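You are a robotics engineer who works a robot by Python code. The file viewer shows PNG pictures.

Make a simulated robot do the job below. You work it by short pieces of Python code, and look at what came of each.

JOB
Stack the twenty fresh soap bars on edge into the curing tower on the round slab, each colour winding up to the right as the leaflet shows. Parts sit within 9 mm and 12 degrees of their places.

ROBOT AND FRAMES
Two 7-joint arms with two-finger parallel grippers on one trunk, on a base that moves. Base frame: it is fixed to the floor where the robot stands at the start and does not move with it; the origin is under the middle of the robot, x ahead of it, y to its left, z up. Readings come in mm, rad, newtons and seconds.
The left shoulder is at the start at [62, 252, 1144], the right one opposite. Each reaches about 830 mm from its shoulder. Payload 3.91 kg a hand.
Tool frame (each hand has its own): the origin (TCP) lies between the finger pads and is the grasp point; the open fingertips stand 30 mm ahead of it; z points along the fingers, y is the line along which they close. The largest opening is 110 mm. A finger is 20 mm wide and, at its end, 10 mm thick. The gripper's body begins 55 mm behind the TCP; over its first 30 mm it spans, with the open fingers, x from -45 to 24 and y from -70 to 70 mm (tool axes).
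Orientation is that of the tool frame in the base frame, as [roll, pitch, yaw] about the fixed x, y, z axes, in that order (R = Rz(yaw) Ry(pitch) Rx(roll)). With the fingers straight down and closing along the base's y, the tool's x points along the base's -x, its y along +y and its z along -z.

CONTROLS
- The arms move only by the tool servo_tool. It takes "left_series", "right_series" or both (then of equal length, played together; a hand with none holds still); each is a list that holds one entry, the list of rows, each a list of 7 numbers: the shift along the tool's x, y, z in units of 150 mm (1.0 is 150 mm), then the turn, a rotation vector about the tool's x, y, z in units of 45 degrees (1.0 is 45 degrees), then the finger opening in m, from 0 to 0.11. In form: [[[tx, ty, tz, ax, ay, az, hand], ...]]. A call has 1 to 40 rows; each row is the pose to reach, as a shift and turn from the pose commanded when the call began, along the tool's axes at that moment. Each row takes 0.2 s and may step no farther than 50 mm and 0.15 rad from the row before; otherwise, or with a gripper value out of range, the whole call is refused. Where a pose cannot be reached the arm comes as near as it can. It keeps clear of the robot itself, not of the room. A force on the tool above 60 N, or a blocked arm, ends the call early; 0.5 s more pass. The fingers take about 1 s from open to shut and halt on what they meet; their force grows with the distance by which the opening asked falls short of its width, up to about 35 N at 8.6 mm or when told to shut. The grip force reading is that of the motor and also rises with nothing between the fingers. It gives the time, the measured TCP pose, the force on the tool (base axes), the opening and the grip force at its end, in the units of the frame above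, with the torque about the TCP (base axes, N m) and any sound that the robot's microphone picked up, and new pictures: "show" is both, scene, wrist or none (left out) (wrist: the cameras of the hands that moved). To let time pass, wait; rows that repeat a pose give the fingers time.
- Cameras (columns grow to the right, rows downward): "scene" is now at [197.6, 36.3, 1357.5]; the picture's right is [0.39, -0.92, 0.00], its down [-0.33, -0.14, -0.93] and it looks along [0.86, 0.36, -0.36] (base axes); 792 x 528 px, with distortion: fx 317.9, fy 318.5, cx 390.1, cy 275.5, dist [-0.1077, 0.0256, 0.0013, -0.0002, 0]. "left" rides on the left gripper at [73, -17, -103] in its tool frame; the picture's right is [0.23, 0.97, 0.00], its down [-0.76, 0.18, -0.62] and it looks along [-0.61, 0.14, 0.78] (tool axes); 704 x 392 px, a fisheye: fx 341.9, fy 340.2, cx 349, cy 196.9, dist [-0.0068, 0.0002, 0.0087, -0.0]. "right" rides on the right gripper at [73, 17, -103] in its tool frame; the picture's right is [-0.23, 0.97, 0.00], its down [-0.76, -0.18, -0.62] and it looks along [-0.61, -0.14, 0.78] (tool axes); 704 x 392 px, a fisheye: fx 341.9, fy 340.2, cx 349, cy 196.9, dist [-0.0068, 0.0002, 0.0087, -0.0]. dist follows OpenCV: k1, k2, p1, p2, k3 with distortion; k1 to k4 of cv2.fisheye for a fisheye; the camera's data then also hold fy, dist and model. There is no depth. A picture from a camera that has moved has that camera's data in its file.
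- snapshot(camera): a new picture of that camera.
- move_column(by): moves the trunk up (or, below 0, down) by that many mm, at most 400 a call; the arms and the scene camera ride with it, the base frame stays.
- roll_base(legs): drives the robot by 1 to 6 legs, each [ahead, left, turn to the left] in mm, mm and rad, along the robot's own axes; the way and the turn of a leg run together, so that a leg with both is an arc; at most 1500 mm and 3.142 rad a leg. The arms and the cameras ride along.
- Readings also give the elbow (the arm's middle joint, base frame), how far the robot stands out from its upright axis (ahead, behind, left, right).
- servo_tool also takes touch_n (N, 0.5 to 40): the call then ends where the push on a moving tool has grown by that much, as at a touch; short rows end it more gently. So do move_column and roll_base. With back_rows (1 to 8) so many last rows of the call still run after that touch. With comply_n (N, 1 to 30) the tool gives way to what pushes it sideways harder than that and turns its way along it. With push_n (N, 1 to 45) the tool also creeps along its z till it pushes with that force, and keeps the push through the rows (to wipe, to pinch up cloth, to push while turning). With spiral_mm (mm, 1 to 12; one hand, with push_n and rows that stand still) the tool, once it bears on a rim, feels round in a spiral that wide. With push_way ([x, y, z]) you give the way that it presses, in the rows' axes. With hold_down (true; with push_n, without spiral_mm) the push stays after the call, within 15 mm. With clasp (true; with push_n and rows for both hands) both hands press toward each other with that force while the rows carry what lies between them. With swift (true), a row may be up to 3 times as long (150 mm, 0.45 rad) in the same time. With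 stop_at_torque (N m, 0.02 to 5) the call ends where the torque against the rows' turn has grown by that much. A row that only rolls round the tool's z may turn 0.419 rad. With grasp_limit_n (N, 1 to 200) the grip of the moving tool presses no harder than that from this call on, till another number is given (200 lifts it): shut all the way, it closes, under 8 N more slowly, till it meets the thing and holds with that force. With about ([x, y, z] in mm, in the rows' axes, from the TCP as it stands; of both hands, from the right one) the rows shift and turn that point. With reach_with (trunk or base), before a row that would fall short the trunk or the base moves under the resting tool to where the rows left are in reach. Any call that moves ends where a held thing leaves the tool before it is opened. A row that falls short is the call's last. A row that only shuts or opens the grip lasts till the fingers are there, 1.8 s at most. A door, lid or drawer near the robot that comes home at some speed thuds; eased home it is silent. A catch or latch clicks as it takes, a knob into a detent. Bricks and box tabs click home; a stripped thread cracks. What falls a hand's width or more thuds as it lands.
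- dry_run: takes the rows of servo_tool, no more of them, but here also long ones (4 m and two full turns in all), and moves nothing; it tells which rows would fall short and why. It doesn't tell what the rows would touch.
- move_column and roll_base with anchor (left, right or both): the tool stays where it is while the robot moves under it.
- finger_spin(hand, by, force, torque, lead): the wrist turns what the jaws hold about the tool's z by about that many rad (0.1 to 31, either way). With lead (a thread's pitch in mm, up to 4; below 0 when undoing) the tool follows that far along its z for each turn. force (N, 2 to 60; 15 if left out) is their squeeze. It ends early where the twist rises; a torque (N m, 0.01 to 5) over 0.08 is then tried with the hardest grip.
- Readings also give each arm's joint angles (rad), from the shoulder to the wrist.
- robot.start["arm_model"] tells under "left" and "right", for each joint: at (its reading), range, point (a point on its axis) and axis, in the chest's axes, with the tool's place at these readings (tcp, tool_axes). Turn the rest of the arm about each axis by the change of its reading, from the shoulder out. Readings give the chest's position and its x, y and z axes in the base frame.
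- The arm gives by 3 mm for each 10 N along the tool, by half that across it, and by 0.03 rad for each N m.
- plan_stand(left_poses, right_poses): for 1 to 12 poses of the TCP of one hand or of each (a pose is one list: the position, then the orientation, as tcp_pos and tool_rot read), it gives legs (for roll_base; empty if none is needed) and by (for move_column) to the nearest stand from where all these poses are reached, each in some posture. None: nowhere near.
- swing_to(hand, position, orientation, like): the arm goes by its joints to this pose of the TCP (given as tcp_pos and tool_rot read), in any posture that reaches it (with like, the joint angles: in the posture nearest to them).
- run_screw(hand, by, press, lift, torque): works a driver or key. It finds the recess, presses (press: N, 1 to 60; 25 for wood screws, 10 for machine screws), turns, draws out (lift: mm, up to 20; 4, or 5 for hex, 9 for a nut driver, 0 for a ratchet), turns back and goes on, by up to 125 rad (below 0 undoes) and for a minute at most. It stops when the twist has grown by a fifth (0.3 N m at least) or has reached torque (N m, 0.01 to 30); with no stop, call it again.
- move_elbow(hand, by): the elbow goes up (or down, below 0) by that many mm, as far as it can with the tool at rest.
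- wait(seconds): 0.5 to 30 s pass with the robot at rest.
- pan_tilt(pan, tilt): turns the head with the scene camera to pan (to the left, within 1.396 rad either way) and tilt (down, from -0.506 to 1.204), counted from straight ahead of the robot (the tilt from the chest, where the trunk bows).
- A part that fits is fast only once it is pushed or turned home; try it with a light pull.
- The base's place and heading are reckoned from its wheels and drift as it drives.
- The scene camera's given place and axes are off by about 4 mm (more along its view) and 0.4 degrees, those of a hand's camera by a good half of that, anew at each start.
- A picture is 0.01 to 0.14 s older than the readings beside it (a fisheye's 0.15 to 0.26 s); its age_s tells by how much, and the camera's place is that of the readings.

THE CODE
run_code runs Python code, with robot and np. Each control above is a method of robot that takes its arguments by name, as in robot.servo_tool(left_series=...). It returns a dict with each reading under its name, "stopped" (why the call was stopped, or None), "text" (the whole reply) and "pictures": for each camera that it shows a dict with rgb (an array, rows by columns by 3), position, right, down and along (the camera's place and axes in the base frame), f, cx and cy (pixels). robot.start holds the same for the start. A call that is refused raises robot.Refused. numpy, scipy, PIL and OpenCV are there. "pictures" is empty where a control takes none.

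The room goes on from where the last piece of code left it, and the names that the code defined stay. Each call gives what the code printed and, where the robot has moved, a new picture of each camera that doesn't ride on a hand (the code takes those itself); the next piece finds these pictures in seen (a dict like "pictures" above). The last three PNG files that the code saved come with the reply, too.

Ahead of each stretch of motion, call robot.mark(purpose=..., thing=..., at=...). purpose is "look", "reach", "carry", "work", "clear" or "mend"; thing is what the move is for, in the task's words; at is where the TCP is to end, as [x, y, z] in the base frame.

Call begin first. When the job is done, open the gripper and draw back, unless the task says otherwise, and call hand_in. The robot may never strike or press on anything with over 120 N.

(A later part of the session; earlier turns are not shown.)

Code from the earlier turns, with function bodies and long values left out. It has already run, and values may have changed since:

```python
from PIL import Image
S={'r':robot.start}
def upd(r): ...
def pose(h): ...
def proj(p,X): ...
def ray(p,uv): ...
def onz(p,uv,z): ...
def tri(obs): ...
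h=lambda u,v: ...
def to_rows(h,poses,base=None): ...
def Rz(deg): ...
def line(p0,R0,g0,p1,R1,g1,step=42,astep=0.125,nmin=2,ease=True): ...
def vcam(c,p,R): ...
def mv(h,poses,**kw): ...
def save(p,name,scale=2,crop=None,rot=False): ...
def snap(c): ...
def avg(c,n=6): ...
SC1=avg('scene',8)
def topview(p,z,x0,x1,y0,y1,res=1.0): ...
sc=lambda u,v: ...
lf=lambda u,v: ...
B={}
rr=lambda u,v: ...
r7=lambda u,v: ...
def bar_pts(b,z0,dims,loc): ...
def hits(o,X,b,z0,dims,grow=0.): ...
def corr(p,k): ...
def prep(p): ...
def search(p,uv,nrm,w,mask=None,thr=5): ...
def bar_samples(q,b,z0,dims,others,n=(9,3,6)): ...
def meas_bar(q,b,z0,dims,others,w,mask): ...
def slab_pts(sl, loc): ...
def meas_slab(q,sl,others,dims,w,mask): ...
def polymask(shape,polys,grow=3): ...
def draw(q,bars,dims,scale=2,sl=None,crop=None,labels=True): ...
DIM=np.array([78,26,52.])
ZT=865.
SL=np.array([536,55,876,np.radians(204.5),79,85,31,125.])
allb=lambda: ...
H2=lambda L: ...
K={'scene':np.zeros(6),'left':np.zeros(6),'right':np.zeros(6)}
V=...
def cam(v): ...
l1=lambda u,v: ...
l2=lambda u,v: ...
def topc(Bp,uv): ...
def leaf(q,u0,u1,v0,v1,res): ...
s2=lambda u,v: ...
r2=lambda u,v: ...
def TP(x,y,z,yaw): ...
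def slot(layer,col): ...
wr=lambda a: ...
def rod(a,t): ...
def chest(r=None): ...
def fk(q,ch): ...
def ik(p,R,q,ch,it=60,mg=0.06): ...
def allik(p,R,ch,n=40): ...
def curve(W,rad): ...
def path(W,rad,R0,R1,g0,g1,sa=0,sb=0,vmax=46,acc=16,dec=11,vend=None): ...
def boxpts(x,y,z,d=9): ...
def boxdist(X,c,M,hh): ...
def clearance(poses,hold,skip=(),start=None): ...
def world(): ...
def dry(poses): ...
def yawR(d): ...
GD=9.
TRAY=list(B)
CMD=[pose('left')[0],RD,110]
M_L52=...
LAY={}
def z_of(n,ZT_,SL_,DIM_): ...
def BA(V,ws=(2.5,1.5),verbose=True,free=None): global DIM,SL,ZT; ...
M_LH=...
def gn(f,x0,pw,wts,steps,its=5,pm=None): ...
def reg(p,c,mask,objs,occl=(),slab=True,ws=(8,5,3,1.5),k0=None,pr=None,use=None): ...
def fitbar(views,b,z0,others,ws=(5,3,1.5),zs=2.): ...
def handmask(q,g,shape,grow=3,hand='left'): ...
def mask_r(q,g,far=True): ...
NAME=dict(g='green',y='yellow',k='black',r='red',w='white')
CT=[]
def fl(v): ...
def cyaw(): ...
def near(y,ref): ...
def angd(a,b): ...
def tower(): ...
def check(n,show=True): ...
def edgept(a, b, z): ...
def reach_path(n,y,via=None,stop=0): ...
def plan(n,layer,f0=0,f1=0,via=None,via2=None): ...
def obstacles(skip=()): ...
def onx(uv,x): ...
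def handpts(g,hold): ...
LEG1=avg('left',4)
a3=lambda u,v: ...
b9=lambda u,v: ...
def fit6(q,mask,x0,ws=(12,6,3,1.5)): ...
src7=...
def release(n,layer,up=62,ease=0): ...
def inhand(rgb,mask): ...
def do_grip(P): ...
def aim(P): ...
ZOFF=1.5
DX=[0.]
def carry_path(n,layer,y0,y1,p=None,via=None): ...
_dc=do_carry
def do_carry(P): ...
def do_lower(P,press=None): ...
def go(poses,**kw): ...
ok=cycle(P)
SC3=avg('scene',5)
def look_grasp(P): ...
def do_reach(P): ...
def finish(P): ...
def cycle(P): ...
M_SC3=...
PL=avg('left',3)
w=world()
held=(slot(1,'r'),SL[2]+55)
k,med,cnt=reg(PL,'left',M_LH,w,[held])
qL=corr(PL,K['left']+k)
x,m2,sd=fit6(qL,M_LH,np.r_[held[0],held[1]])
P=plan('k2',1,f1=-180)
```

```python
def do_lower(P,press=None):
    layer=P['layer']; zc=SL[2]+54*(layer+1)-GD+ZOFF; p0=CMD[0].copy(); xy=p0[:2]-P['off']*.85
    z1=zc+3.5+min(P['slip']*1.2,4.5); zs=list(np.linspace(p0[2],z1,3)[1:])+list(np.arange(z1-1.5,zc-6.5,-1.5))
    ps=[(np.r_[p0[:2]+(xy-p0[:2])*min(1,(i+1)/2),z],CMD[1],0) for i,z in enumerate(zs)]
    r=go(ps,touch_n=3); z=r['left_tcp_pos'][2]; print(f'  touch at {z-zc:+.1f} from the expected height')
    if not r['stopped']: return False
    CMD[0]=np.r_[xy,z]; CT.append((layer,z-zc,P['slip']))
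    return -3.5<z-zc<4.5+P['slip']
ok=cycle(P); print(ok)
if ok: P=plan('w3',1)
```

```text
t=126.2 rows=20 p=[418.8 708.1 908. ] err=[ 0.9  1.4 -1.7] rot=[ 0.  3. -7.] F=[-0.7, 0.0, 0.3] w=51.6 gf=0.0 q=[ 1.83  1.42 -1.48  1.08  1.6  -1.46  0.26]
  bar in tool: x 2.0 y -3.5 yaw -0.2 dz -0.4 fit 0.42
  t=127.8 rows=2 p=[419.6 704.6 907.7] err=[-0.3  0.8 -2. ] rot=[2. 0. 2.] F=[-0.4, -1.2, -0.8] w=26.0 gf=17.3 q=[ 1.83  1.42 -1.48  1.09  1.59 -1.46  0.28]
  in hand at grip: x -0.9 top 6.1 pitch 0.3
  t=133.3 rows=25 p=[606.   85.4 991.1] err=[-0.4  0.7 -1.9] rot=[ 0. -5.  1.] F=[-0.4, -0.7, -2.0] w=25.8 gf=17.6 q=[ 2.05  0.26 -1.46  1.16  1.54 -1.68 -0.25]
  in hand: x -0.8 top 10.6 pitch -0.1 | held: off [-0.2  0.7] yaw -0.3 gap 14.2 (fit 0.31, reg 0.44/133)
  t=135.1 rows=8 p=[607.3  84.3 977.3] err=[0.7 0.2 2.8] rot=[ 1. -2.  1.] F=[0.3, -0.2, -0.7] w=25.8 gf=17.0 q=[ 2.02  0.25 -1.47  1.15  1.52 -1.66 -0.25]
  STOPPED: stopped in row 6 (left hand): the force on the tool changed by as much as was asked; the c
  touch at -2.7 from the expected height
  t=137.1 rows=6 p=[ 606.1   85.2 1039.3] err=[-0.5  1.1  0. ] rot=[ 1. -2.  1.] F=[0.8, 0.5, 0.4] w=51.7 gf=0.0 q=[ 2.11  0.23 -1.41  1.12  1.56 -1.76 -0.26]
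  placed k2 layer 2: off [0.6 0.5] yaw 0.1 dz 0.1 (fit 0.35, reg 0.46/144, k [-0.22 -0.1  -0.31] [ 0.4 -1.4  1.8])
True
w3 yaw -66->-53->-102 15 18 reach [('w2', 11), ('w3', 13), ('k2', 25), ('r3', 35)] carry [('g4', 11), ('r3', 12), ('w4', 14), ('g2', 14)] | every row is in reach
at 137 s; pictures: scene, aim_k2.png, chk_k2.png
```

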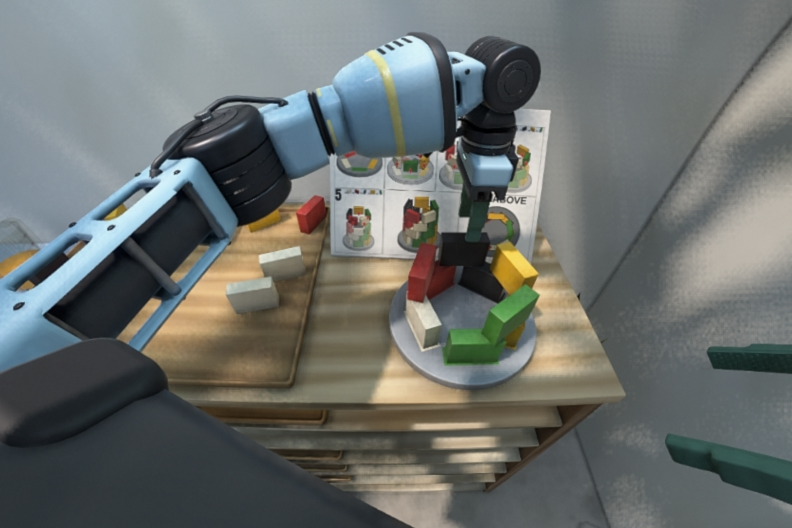

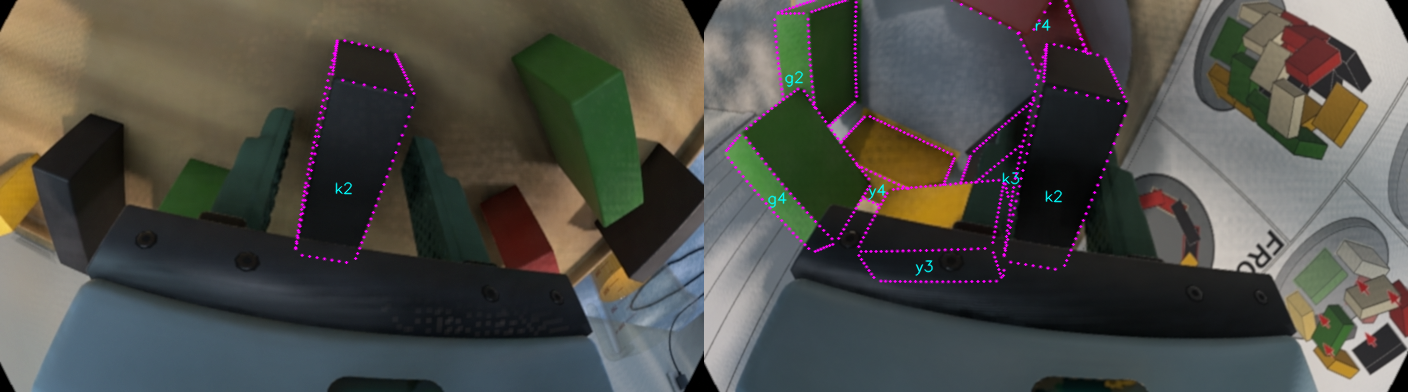

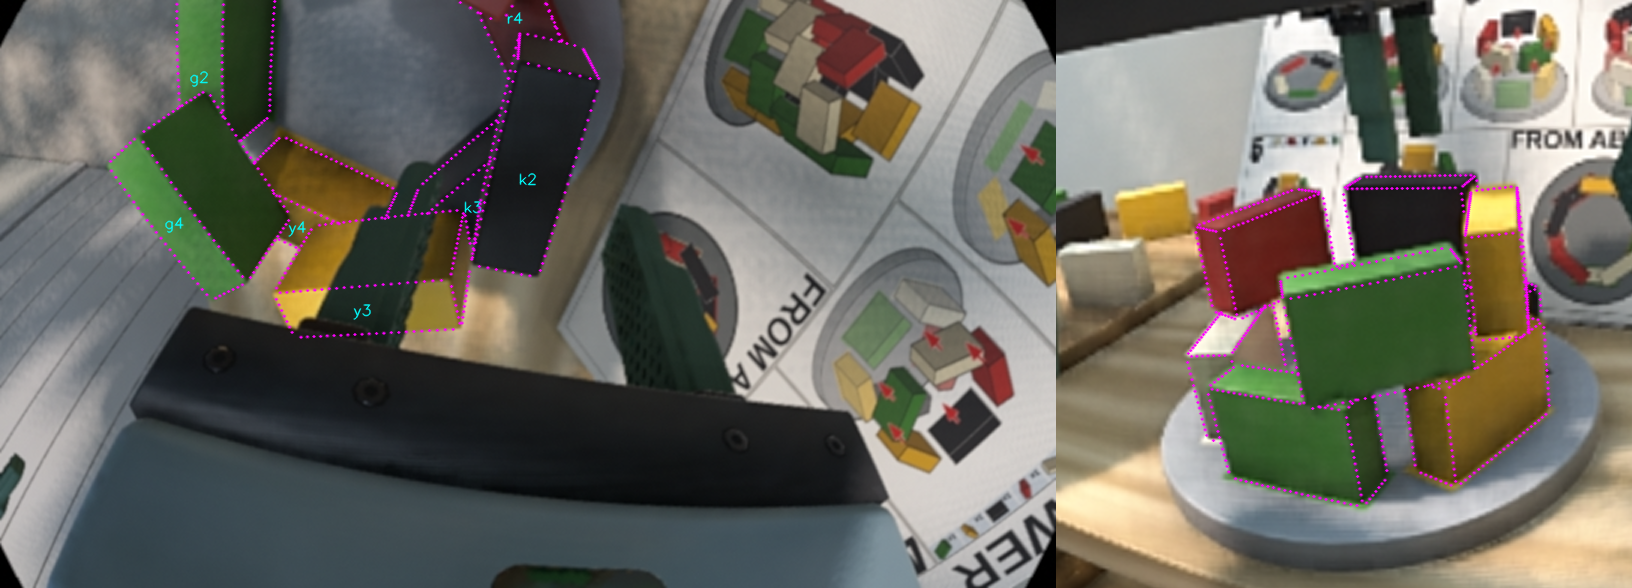

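```python
exec(src7[src7.index('def aim(P):'):src7.index('ZOFF=1.5')].replace("P['slip']=float(np.clip(P['h0'][3]-h[3],0,8))","P['slip']=float(np.clip(9.3-(h[3]+54),-4,8))"))
def do_lower(P,press=None):
    layer=P['layer']; zc=SL[2]+54*(layer+1)-GD+ZOFF+1.1*P['slip']; p0=CMD[0].copy(); xy=p0[:2]-P['off']*.85
    z1=min(zc+3,p0[2]-2); zs=list(np.linspace(p0[2],z1,3)[1:])+list(np.arange(z1-1.5,zc-7.5,-1.5))
    ps=[(np.r_[p0[:2]+(xy-p0[:2])*min(1,(i+1)/2),z],CMD[1],0) for i,z in enumerate(zs)]
    r=go(ps,touch_n=3); z=r['left_tcp_pos'][2]; print(f'  touch at {z-zc:+.1f} from the expected height')
    if not r['stopped']: return False
    CMD[0]=np.r_[xy,z]; CT.append((layer,z-zc,P['slip']))
    return abs(z-zc)<4.5
ok=cycle(P); print(ok)
```

```text
t=140.6 rows=15 p=[418.9 404.5 910.4] err=[-0.1 -1.1  0.7] rot=[ 2. -1. -4.] F=[0.1, -0.1, -0.3] w=51.7 gf=0.1 q=[ 1.78  1.36 -1.42  2.03  1.48 -1.52 -0.26]
  bar in tool: x -0.1 y -0.8 yaw 0.7 dz -0.1 fit 0.38
  t=142.0 rows=1 p=[418.8 404.6 910.3] err=[-0.2 -1.   0.6] rot=[ 2. -1. -4.] F=[-0.5, -1.2, 0.5] w=25.7 gf=17.3 q=[ 1.78  1.36 -1.42  2.03  1.48 -1.52 -0.26]
  in hand at grip: x 0.4 top 9.7 pitch -0.2
  t=145.9 rows=18 p=[461.1  71.3 993.6] err=[0.1 0.5 0.6] rot=[-2. -0. -4.] F=[0.3, 1.1, -1.0] w=25.5 gf=16.9 q=[ 2.05  0.44 -1.47  1.82  1.61 -1.67 -0.39]
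  in hand: x 1.0 top 7.9 pitch 0.2 | held: off [ 0.5 -0.6] yaw 0.6 gap 13.7 (fit 0.48, reg 0.40/177)
  t=147.8 rows=8 p=[460.5  72.  980.6] err=[-0.   0.7  5.1] rot=[-1. -0. -4.] F=[0.2, 0.6, -1.0] w=25.5 gf=17.3 q=[ 2.02  0.44 -1.48  1.83  1.59 -1.65 -0.39]
  STOPPED: stopped in row 7 (left hand): the force on the tool changed by as much as was asked; the c
  touch at -0.9 from the expected height
  t=149.7 rows=6 p=[ 461.7   70.3 1042.8] err=[ 1.2 -1.   0.2] rot=[-1. -0. -4.] F=[-0.5, 0.2, 0.5] w=51.5 gf=0.1 q=[ 2.11  0.42 -1.4   1.79  1.69 -1.75 -0.39]
  placed w3 layer 2: off [-0.7  0.7] yaw -0.6 dz 0.3 (fit 0.39, reg 0.40/214, k [-0.3   0.1   0.05] [-0.8 -1.1 -0.6])
True
at 150 s; pictures: scene, aim_w3.png, chk_w3.png
```

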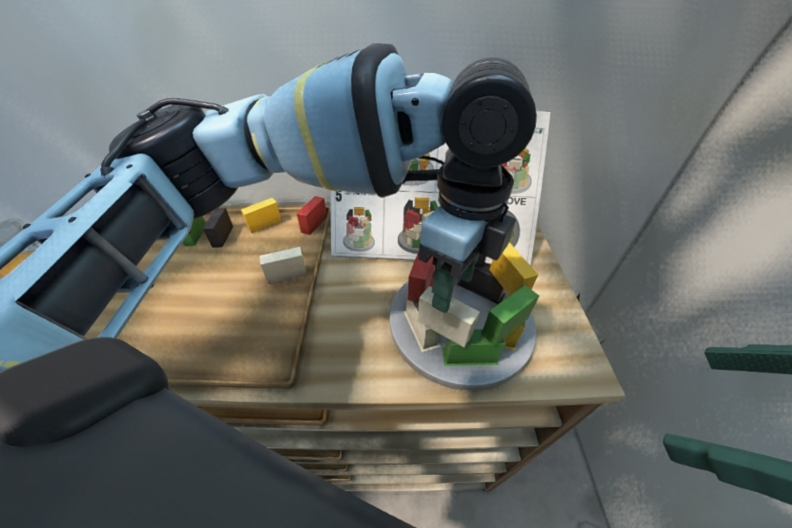

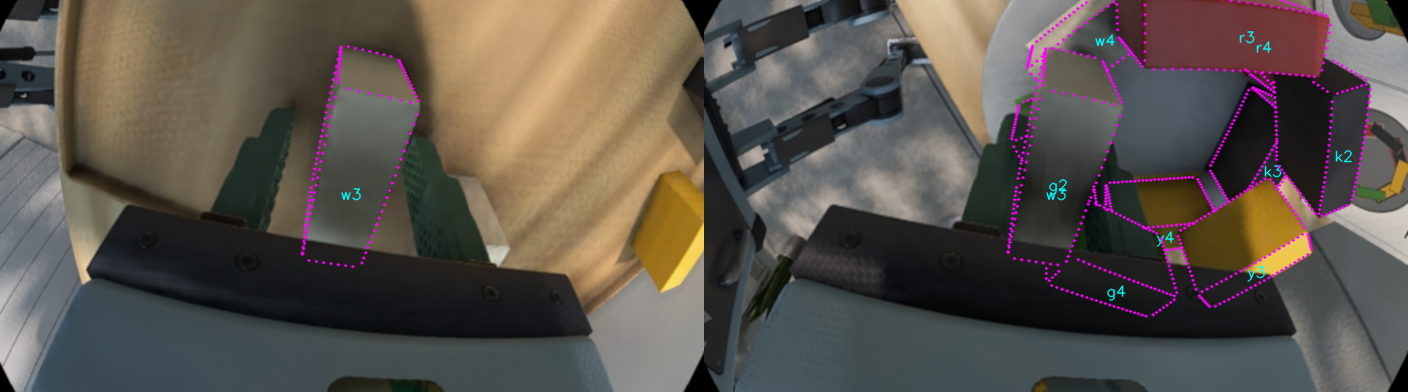

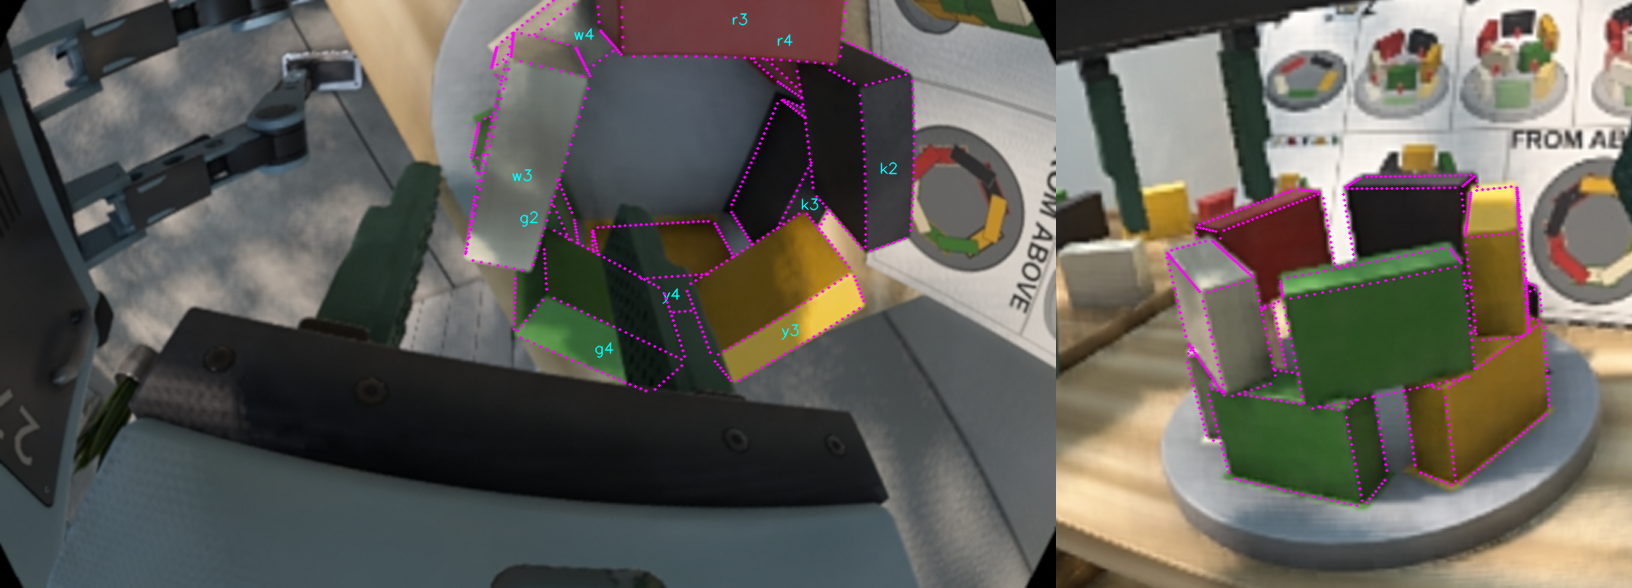

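```python
qa=cam(V[-1]); qb=corr(LEG1,K['left']); qc=corr(vcam('left',np.array([209,561.5,910]),yawR(-39)),K['left'])
save(V[-1]['p'],'a',4,crop=(0,0,330,260)); save(LEG1,'b',4,crop=(0,30,330,392))
Image.open('leg2.png').crop((0,0,330,260)).resize((1320,1040),Image.BICUBIC).save('c.png')
print(S['r']['stands out'])
```

```text
[521.0, 288.0, 424.0, 624.0]
at 150 s; pictures: a.png, b.png, c.png
```

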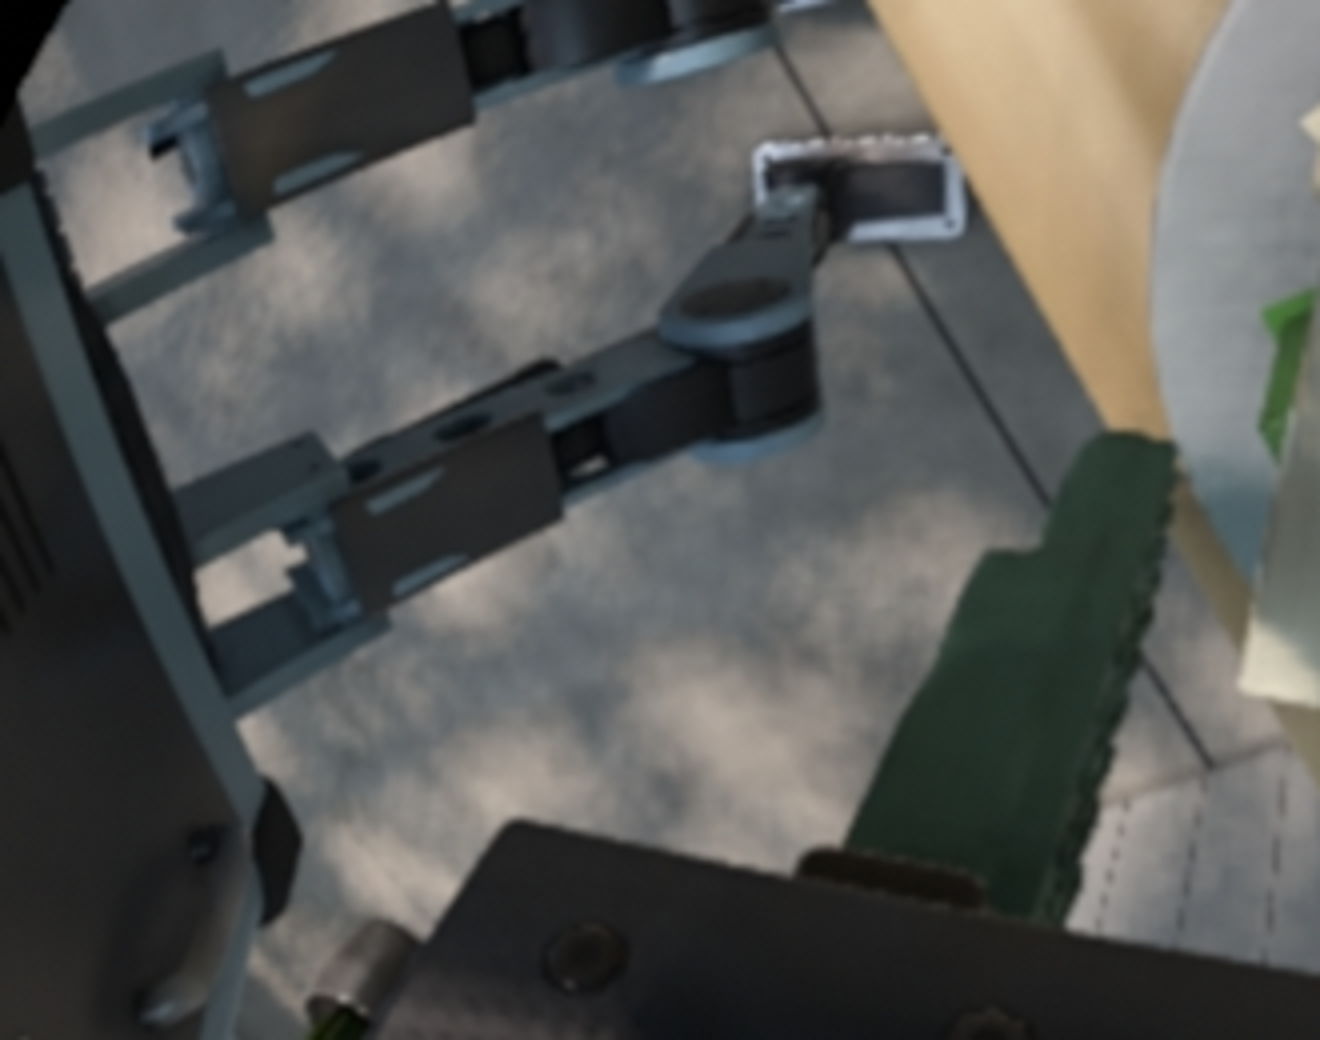

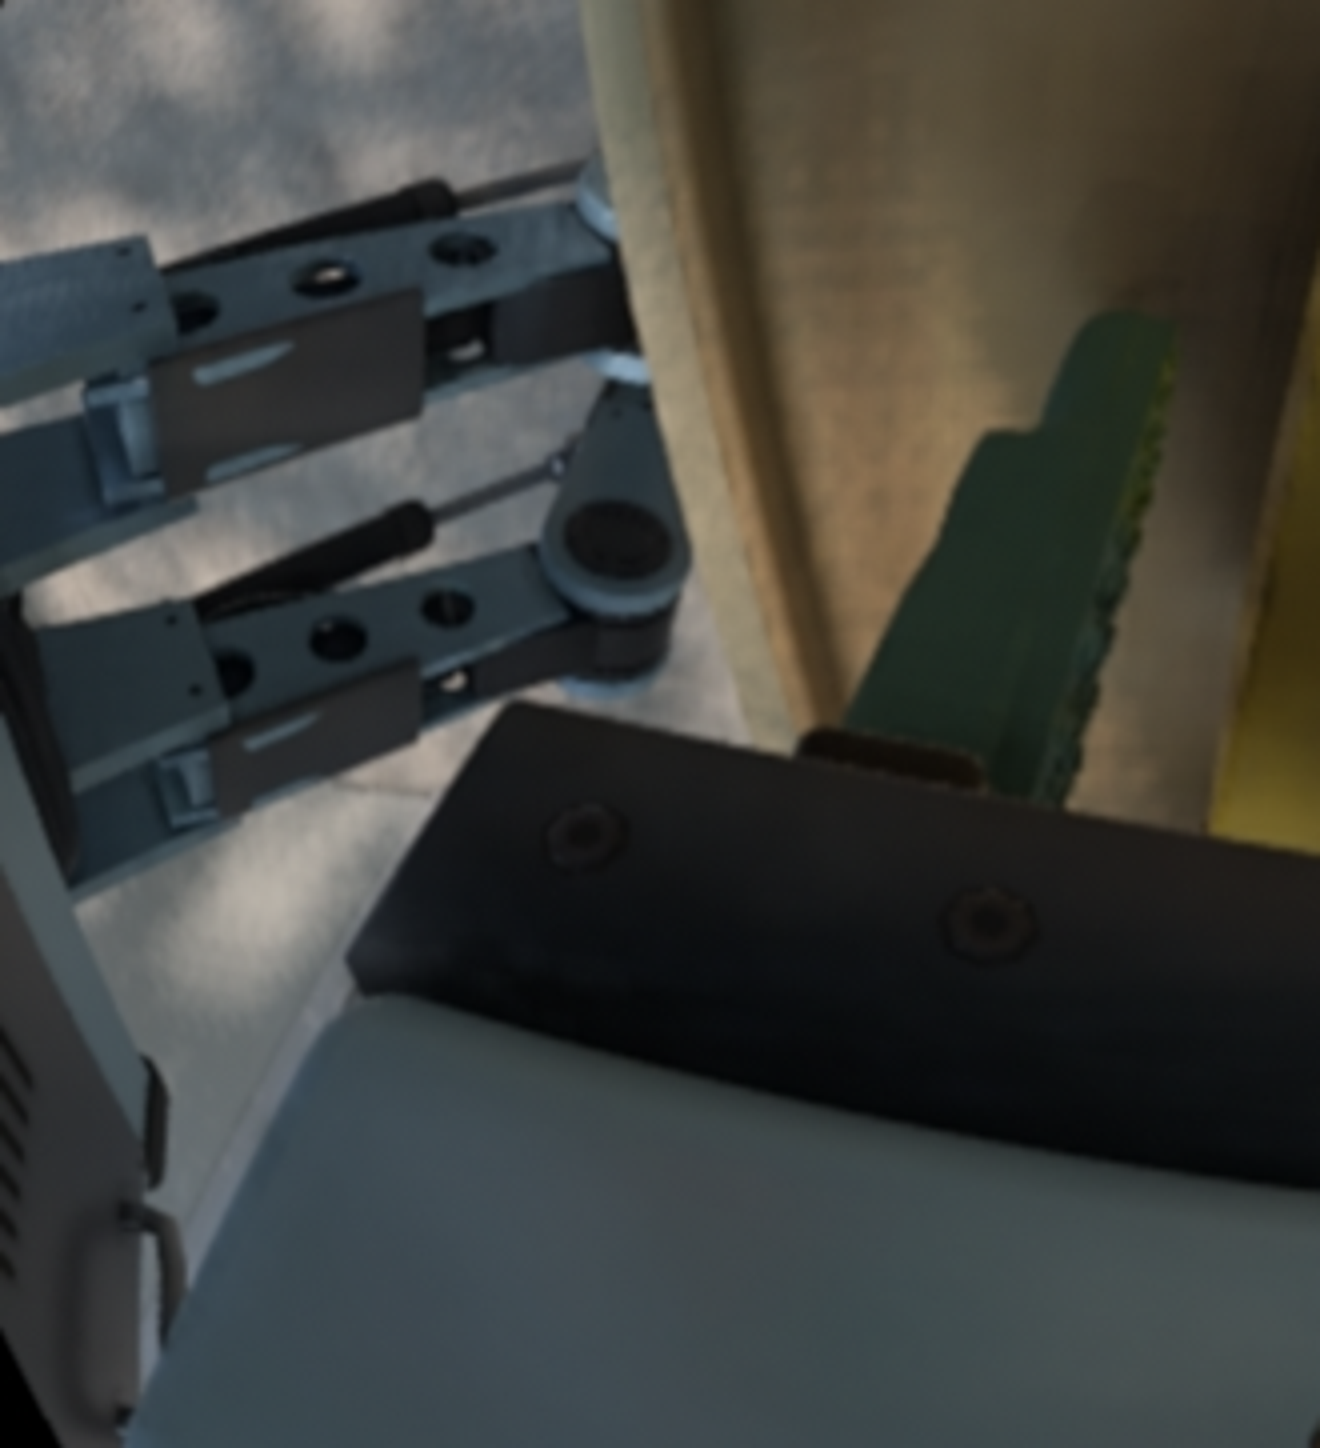

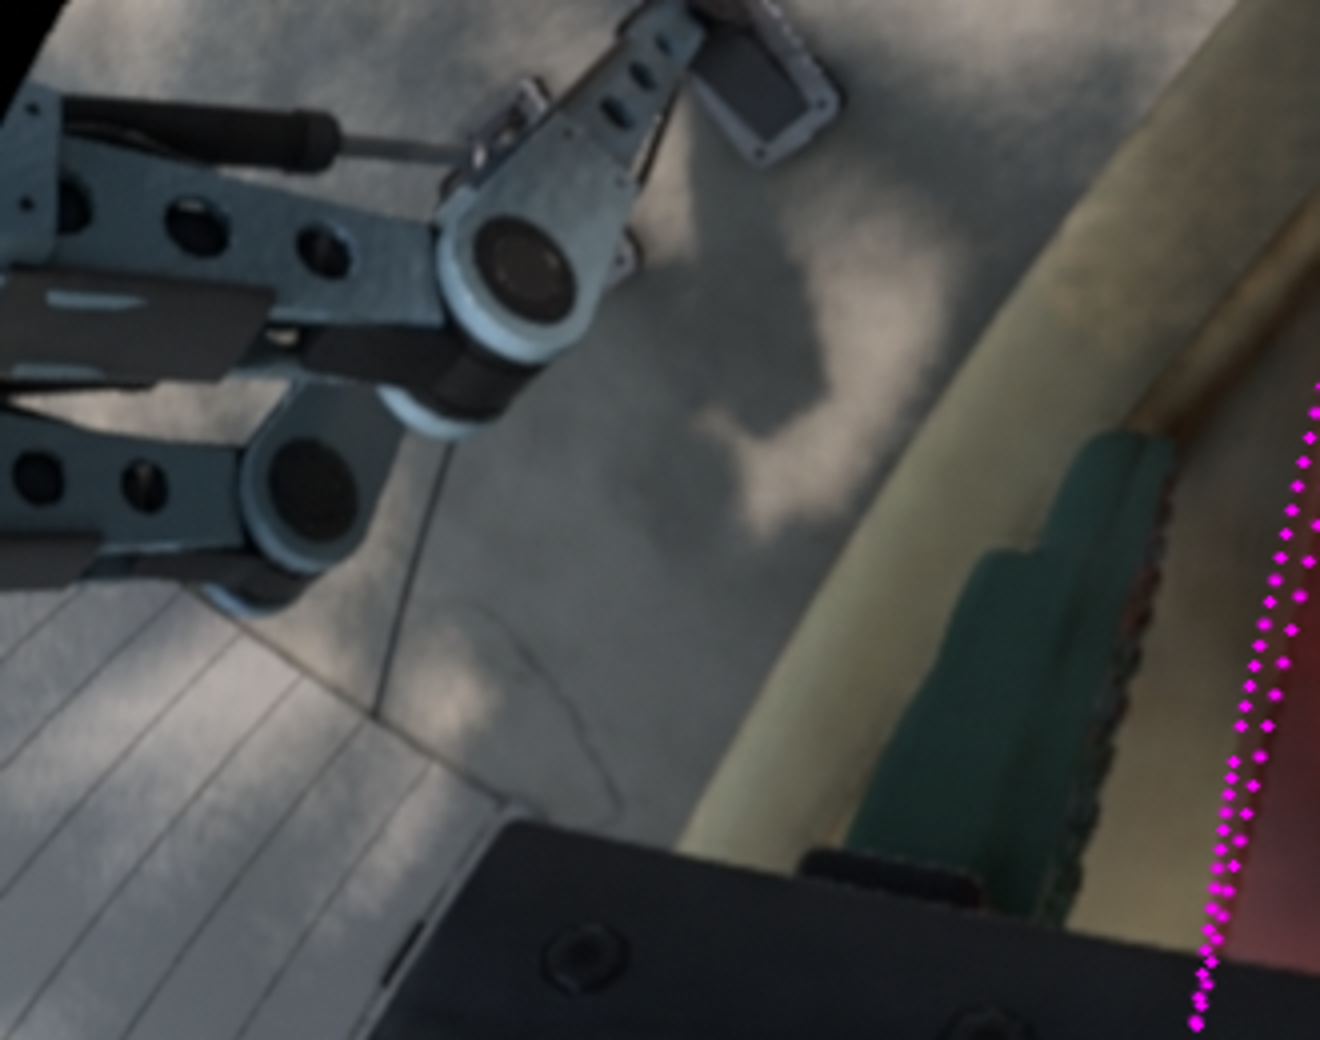

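```python
f4=lambda u,v,o=0:np.array([(u+.5)/4-.5,(v+.5)/4-.5+o])
print('right knee inner cap',tri([(qa,f4(737,298)),(qb,f4(618,540,30)),(qc,f4(312,488))]))
print('right toe',onz(qa,[f4(965,235),f4(955,140),f4(758,148)],15).round())
print('left toe',onz(qc,[f4(760,165),f4(842,100)],15).round())
X,_=tri([(qa,f4(737,298)),(qb,f4(618,540,30)),(qc,f4(312,488))])
print('left knee outer cap',onz(qc,[f4(525,270),f4(600,300),f4(530,362)],X[2]).round())
print('chest handle',tri([(qa,f4(205,845)),(qb,f4(130,1215,30))]),tri([(qa,f4(160,1010)),(qb,f4(120,1415,30))]))
BA(V); KR=V[4]['k'].copy()
for n in TRAY: print(n,B[n][:2].round(1),np.degrees(B[n][2]).round(1))
for n in LAY: s=slot(LAY[n],n[0]); print(n,(B[n][:2]-s[:2]).round(1),round(angd(B[n][2],s[2]),1))
```

```text
right knee inner cap (array([ 86.48834211, -74.41497704, 434.68083815]), [0.37626705542674904, 0.3338468806785374, 0.5589463080859475])
right toe [[  98. -163.   15.]
 [  97.  -76.   15.]
 [ -87.  -65.   15.]]
left toe [[ 96.  73.  15.]
 [ 91. 160.  15.]]
left knee outer cap [[ 82. 150. 435.]
 [119. 177. 435.]
 [121. 118. 435.]]
chest handle (array([ 46.48388263, -99.15190466, 885.47784609]), [0.6335480009714408, 0.5500840076162666]) (array([  78.20300968, -103.74255861,  958.69643226]), [2.071233219203206, 1.7150900672343556])
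median px [0.22, 0.24, 0.25, 0.29, 0.34, 0.24, 0.17, 0.21, 0.26, 0.28, 0.18, 0.24, 0.29, 0.28, 0.19, 0.25, 0.3, 0.31]
scene [-0.17 -0.12  0.25] [ 0.9 -0.8  0.4]
left [-0.34  0.1   0.01] [-0.6  0.3 -1.5]
right [-0.15  0.08  0.  ] [ 2.5 -0.1  3. ]
last view [-0.04  0.02  0.02] [-0.4  0.4 -0.9]
DIM [77.32 25.55 54.33] ZT 865.4 SL [535.56  55.25 879.75] 204.18 [76.35 83.89 31.66] sd [1.01 0.24 0.24 0.96]
r1 [669.6 447.3] 1.5
y1 [622.1 559.3] 151.5
k1 [546.1 624. ] 26.1
g1 [523.3 691. ] 27.6
w1 [491.1 783.6] 93.6
y2 [474.6 906.1] 48.3
r2 [385.6 837.9] 84.0
w2 [505.1 403.9] 132.5
g3 [325.2 769.6] 87.0
k4 [290.8 876. ] 26.6
g2 [-0.8 -0.6] 0.3
y4 [ 0.8 -1.5] 0.2
k3 [0.5 0. ] 0.5
w4 [-0.2 -0.2] 0.3
r4 [ 0.2 -0.1] -0.2
y3 [1.  1.2] 0.0
g4 [0.8 0.2] 0.0
r3 [-0.1  0.4] 0.3
k2 [ 1.3 -0.1] -0.0
w3 [-0.7  0.4] -0.8
at 150 s; pictures: none, as the robot has not moved
```

```python
V[-1]['p']['position']
P=plan('w2',2); P2=plan('g3',2,f0=180)
```

```text
w2 yaw -102->-47->-66 15 17 reach [('w2', 13), ('w3', 28), ('r3', 38), ('g4', 46)] carry [('w3', 14), ('g4', 14), ('r3', 48), ('leaflet', 58)] | every row is in reach
g3 yaw -102->87->6 30 27 reach [('g3', 13), ('r2', 22), ('w3', 28), ('r3', 38)] carry [('g4', 14), ('y3', 14), ('r2', 26), ('r3', 51)] | left hand would fall short: row 8, 9, 10, 11, 12, 13, 14, 15, 16, 17, 18, 19, 26, 27, 28, 29 (row 8: joint 7 at its end (1 is at the shoulder); short by 16.0 mm and 0.087 rad; another posture of the arm reaches the last pose; with reach_with the robot looks for a place from which the rows are in reach)
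at 150 s; pictures: scene
```

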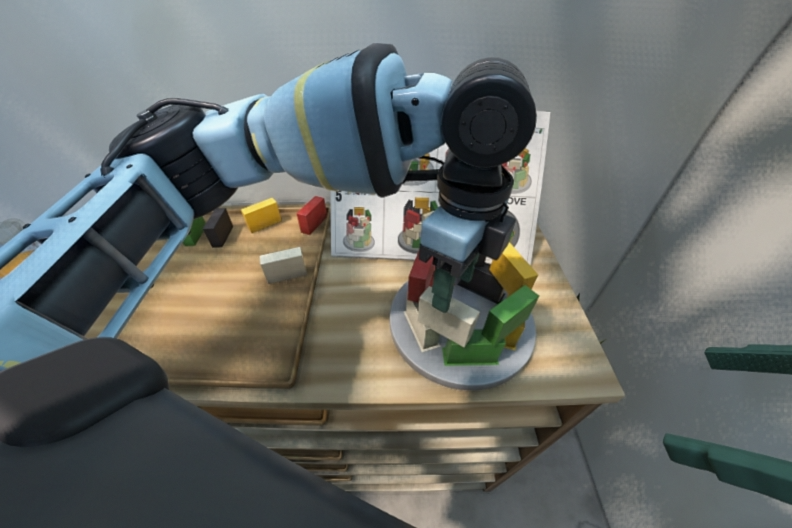

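```python
assert do_reach(P)
W2L=avg('left',3); W2S=avg('scene',3); W2P=pose('left')
ok=finish(P); print(ok)
save(W2L,'a',2)
if ok: P=plan('g3',2)
```

```text
t=153.1 rows=15 p=[505.5 404.2 909.2] err=[ 0.4  0.3 -1.2] rot=[-4.  3.  1.] F=[-0.4, -1.2, -0.6] w=51.5 gf=0.0 q=[ 1.84  1.13 -1.46  1.68  1.49 -1.52 -0.28]
  bar in tool: x 0.7 y -3.2 yaw -0.1 dz 0.1 fit 0.30
  t=154.8 rows=2 p=[504.1 402.3 909.2] err=[ 1.4  0.6 -1.2] rot=[-5.  1.  1.] F=[0.1, 0.5, -0.2] w=25.8 gf=17.8 q=[ 1.83  1.13 -1.46  1.7   1.49 -1.52 -0.27]
  in hand at grip: x -0.9 top 10.5 pitch -0.2
  t=158.7 rows=17 p=[ 465.1   23.2 1047.2] err=[-1.1 -0.1 -0. ] rot=[-1.  2.  1.] F=[-0.7, 0.1, -1.2] w=25.7 gf=17.9 q=[ 2.2   0.29 -1.49  1.68  1.74 -1.68  0.25]
  in hand: x -0.8 top 10.5 pitch -0.3 | held: off [-1.2 -0.6] yaw -0.3 gap 14.1 (fit 0.33, reg 0.30/197)
  t=160.2 rows=8 p=[ 466.1   23.5 1034.9] err=[-1.1 -0.3  8. ] rot=[-2. -0.  1.] F=[-0.3, 0.2, 0.5] w=25.7 gf=17.1 q=[ 2.18  0.3  -1.5   1.68  1.72 -1.67  0.25]
  STOPPED: stopped in row 5 (left hand): the force on the tool changed by as much as was asked; the c
  touch at +2.0 from the expected height
  t=162.1 rows=6 p=[ 466.6   22.6 1097. ] err=[-0.6 -1.2  0.1] rot=[-2. -0.  1.] F=[0.1, 0.0, 0.3] w=51.5 gf=0.0 q=[ 2.26  0.27 -1.42  1.62  1.8  -1.76  0.23]
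  placed w2 layer 3: off [ 0.4 -0. ] yaw -0.1 dz 0.6 (fit 0.28, reg 0.29/200, k [0.05 0.14 0.12] [-1.8 -0.1 -0. ])
True
g3 yaw -66->-93->-174 23 28 reach [('g3', 13), ('r2', 22), ('w2', 27), ('k4', 67)] carry [('w2', 11), ('g4', 14), ('y3', 14), ('r2', 26)] | every row is in reach
at 162 s; pictures: scene, aim_w2.png, chk_w2.png, a.png
```

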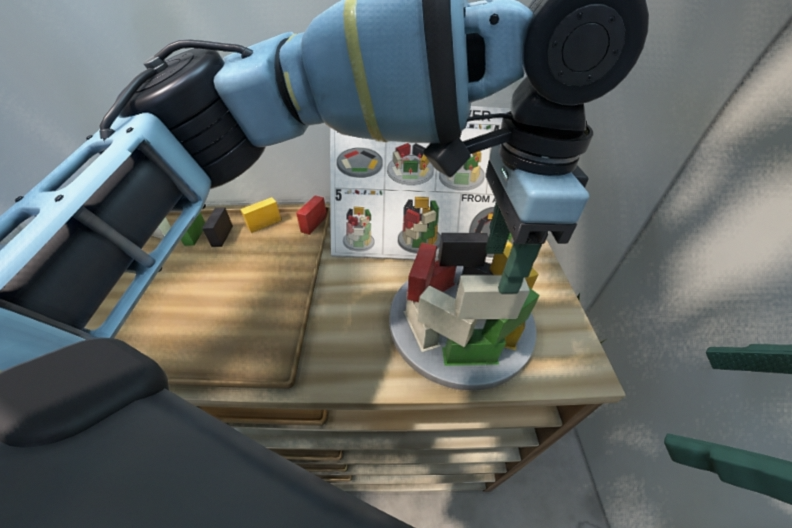

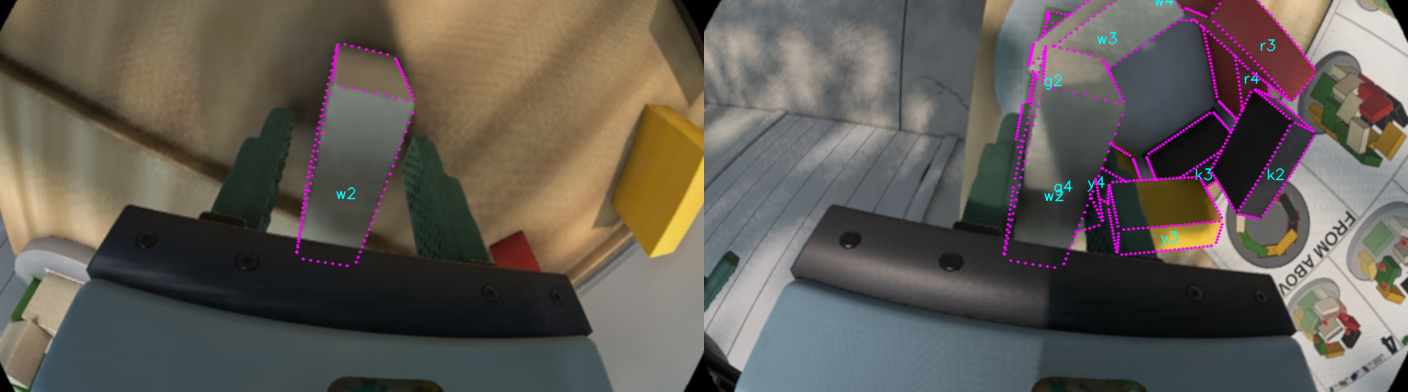

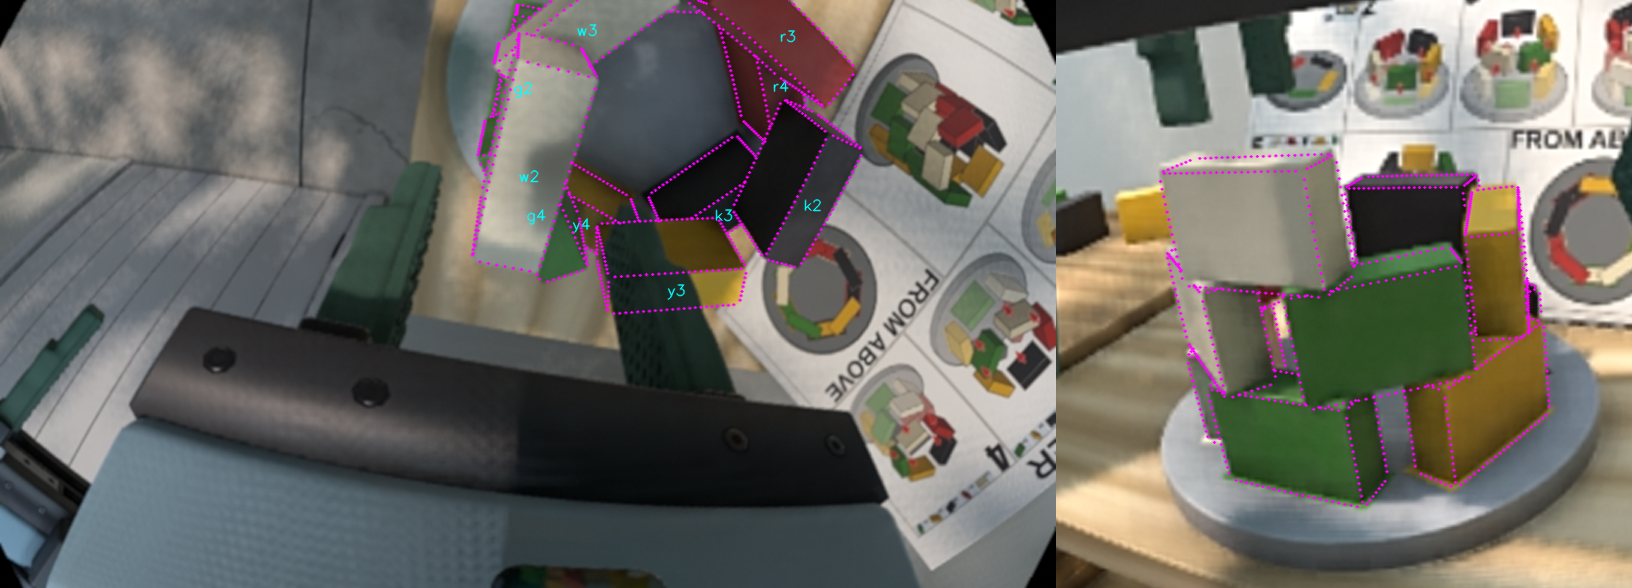

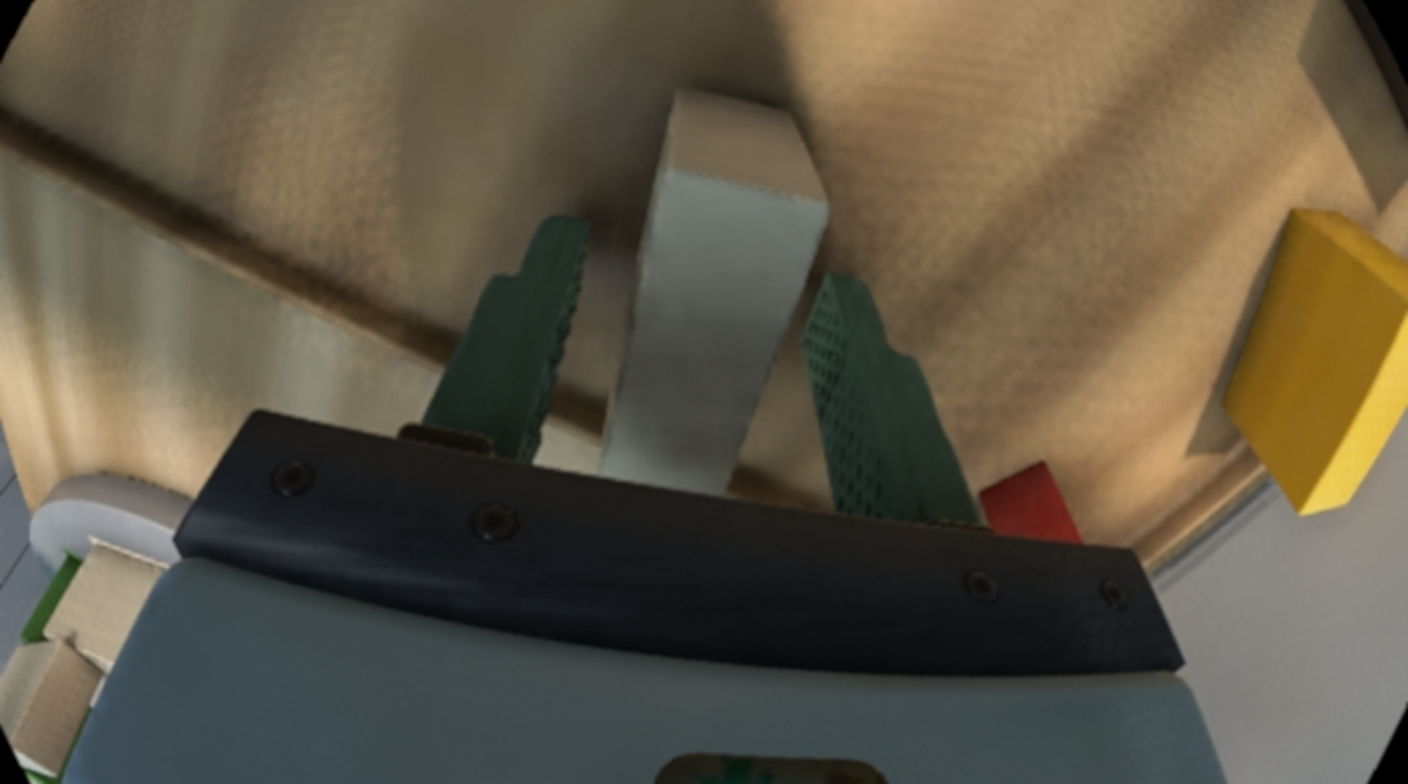

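```python
P=plan('g3',2,f0=180)
ok=cycle(P); print(ok)
```

```text
g3 yaw -66->87->6 28 28 reach [('g3', 13), ('r2', 22), ('w2', 27), ('k4', 55)] carry [('w2', 11), ('g4', 14), ('y3', 14), ('r2', 26)] | every row is in reach
  t=168.1 rows=28 p=[325.6 769.6 909.7] err=[ 0.4 -0.  -0.7] rot=[-1. -2. -1.] F=[0.0, -1.5, -0.1] w=51.5 gf=0.0 q=[ 1.88  1.61 -1.56  1.07  1.65 -1.44  0.97]
  bar in tool: x 1.9 y -1.3 yaw 0.4 dz -0.6 fit 0.28
  t=169.8 rows=1 p=[325.5 769.6 909.8] err=[ 0.3 -0.  -0.6] rot=[-1. -2. -1.] F=[-0.1, -0.5, 0.0] w=25.9 gf=17.6 q=[ 1.88  1.61 -1.56  1.07  1.65 -1.44  0.97]
  in hand at grip: x -2.0 top 10.4 pitch -0.1
  t=175.8 rows=28 p=[ 546.6  -19.9 1047.4] err=[1.  0.6 0.2] rot=[3. 1. 5.] F=[-0.6, 0.3, -0.9] w=25.7 gf=17.3 q=[ 2.2   0.07 -1.53  1.19  1.71 -1.68  1.25]
  in hand: x -1.8 top 9.3 pitch -0.0 | held: off [0.9 0.6] yaw 0.2 gap 13.6 (fit 0.27, reg 0.35/306)
  t=177.4 rows=8 p=[ 546.3  -22.  1036. ] err=[ 1.4 -1.1  7.7] rot=[3. 1. 5.] F=[-0.3, -1.1, 0.1] w=25.7 gf=17.6 q=[ 2.18  0.07 -1.54  1.2   1.69 -1.67  1.26]
  STOPPED: stopped in row 6 (left hand): the force on the tool changed by as much as was asked; the c
  touch at +1.7 from the expected height
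  t=179.4 rows=6 p=[ 543.3  -19.5 1096.7] err=[-1.6  1.4 -1.3] rot=[1. 1. 5.] F=[-0.3, 0.3, -0.5] w=51.6 gf=0.1 q=[ 2.26  0.04 -1.47  1.13  1.74 -1.77  1.23]
  placed g3 layer 3: off [ 0.4 -0.3] yaw 0.3 dz 0.5 (fit 0.46, reg 0.32/357, k [-0.21 -0.09 -0.05] [ 0.2 -2.   0.8])
True
at 179 s; pictures: scene, aim_g3.png, chk_g3.png
```

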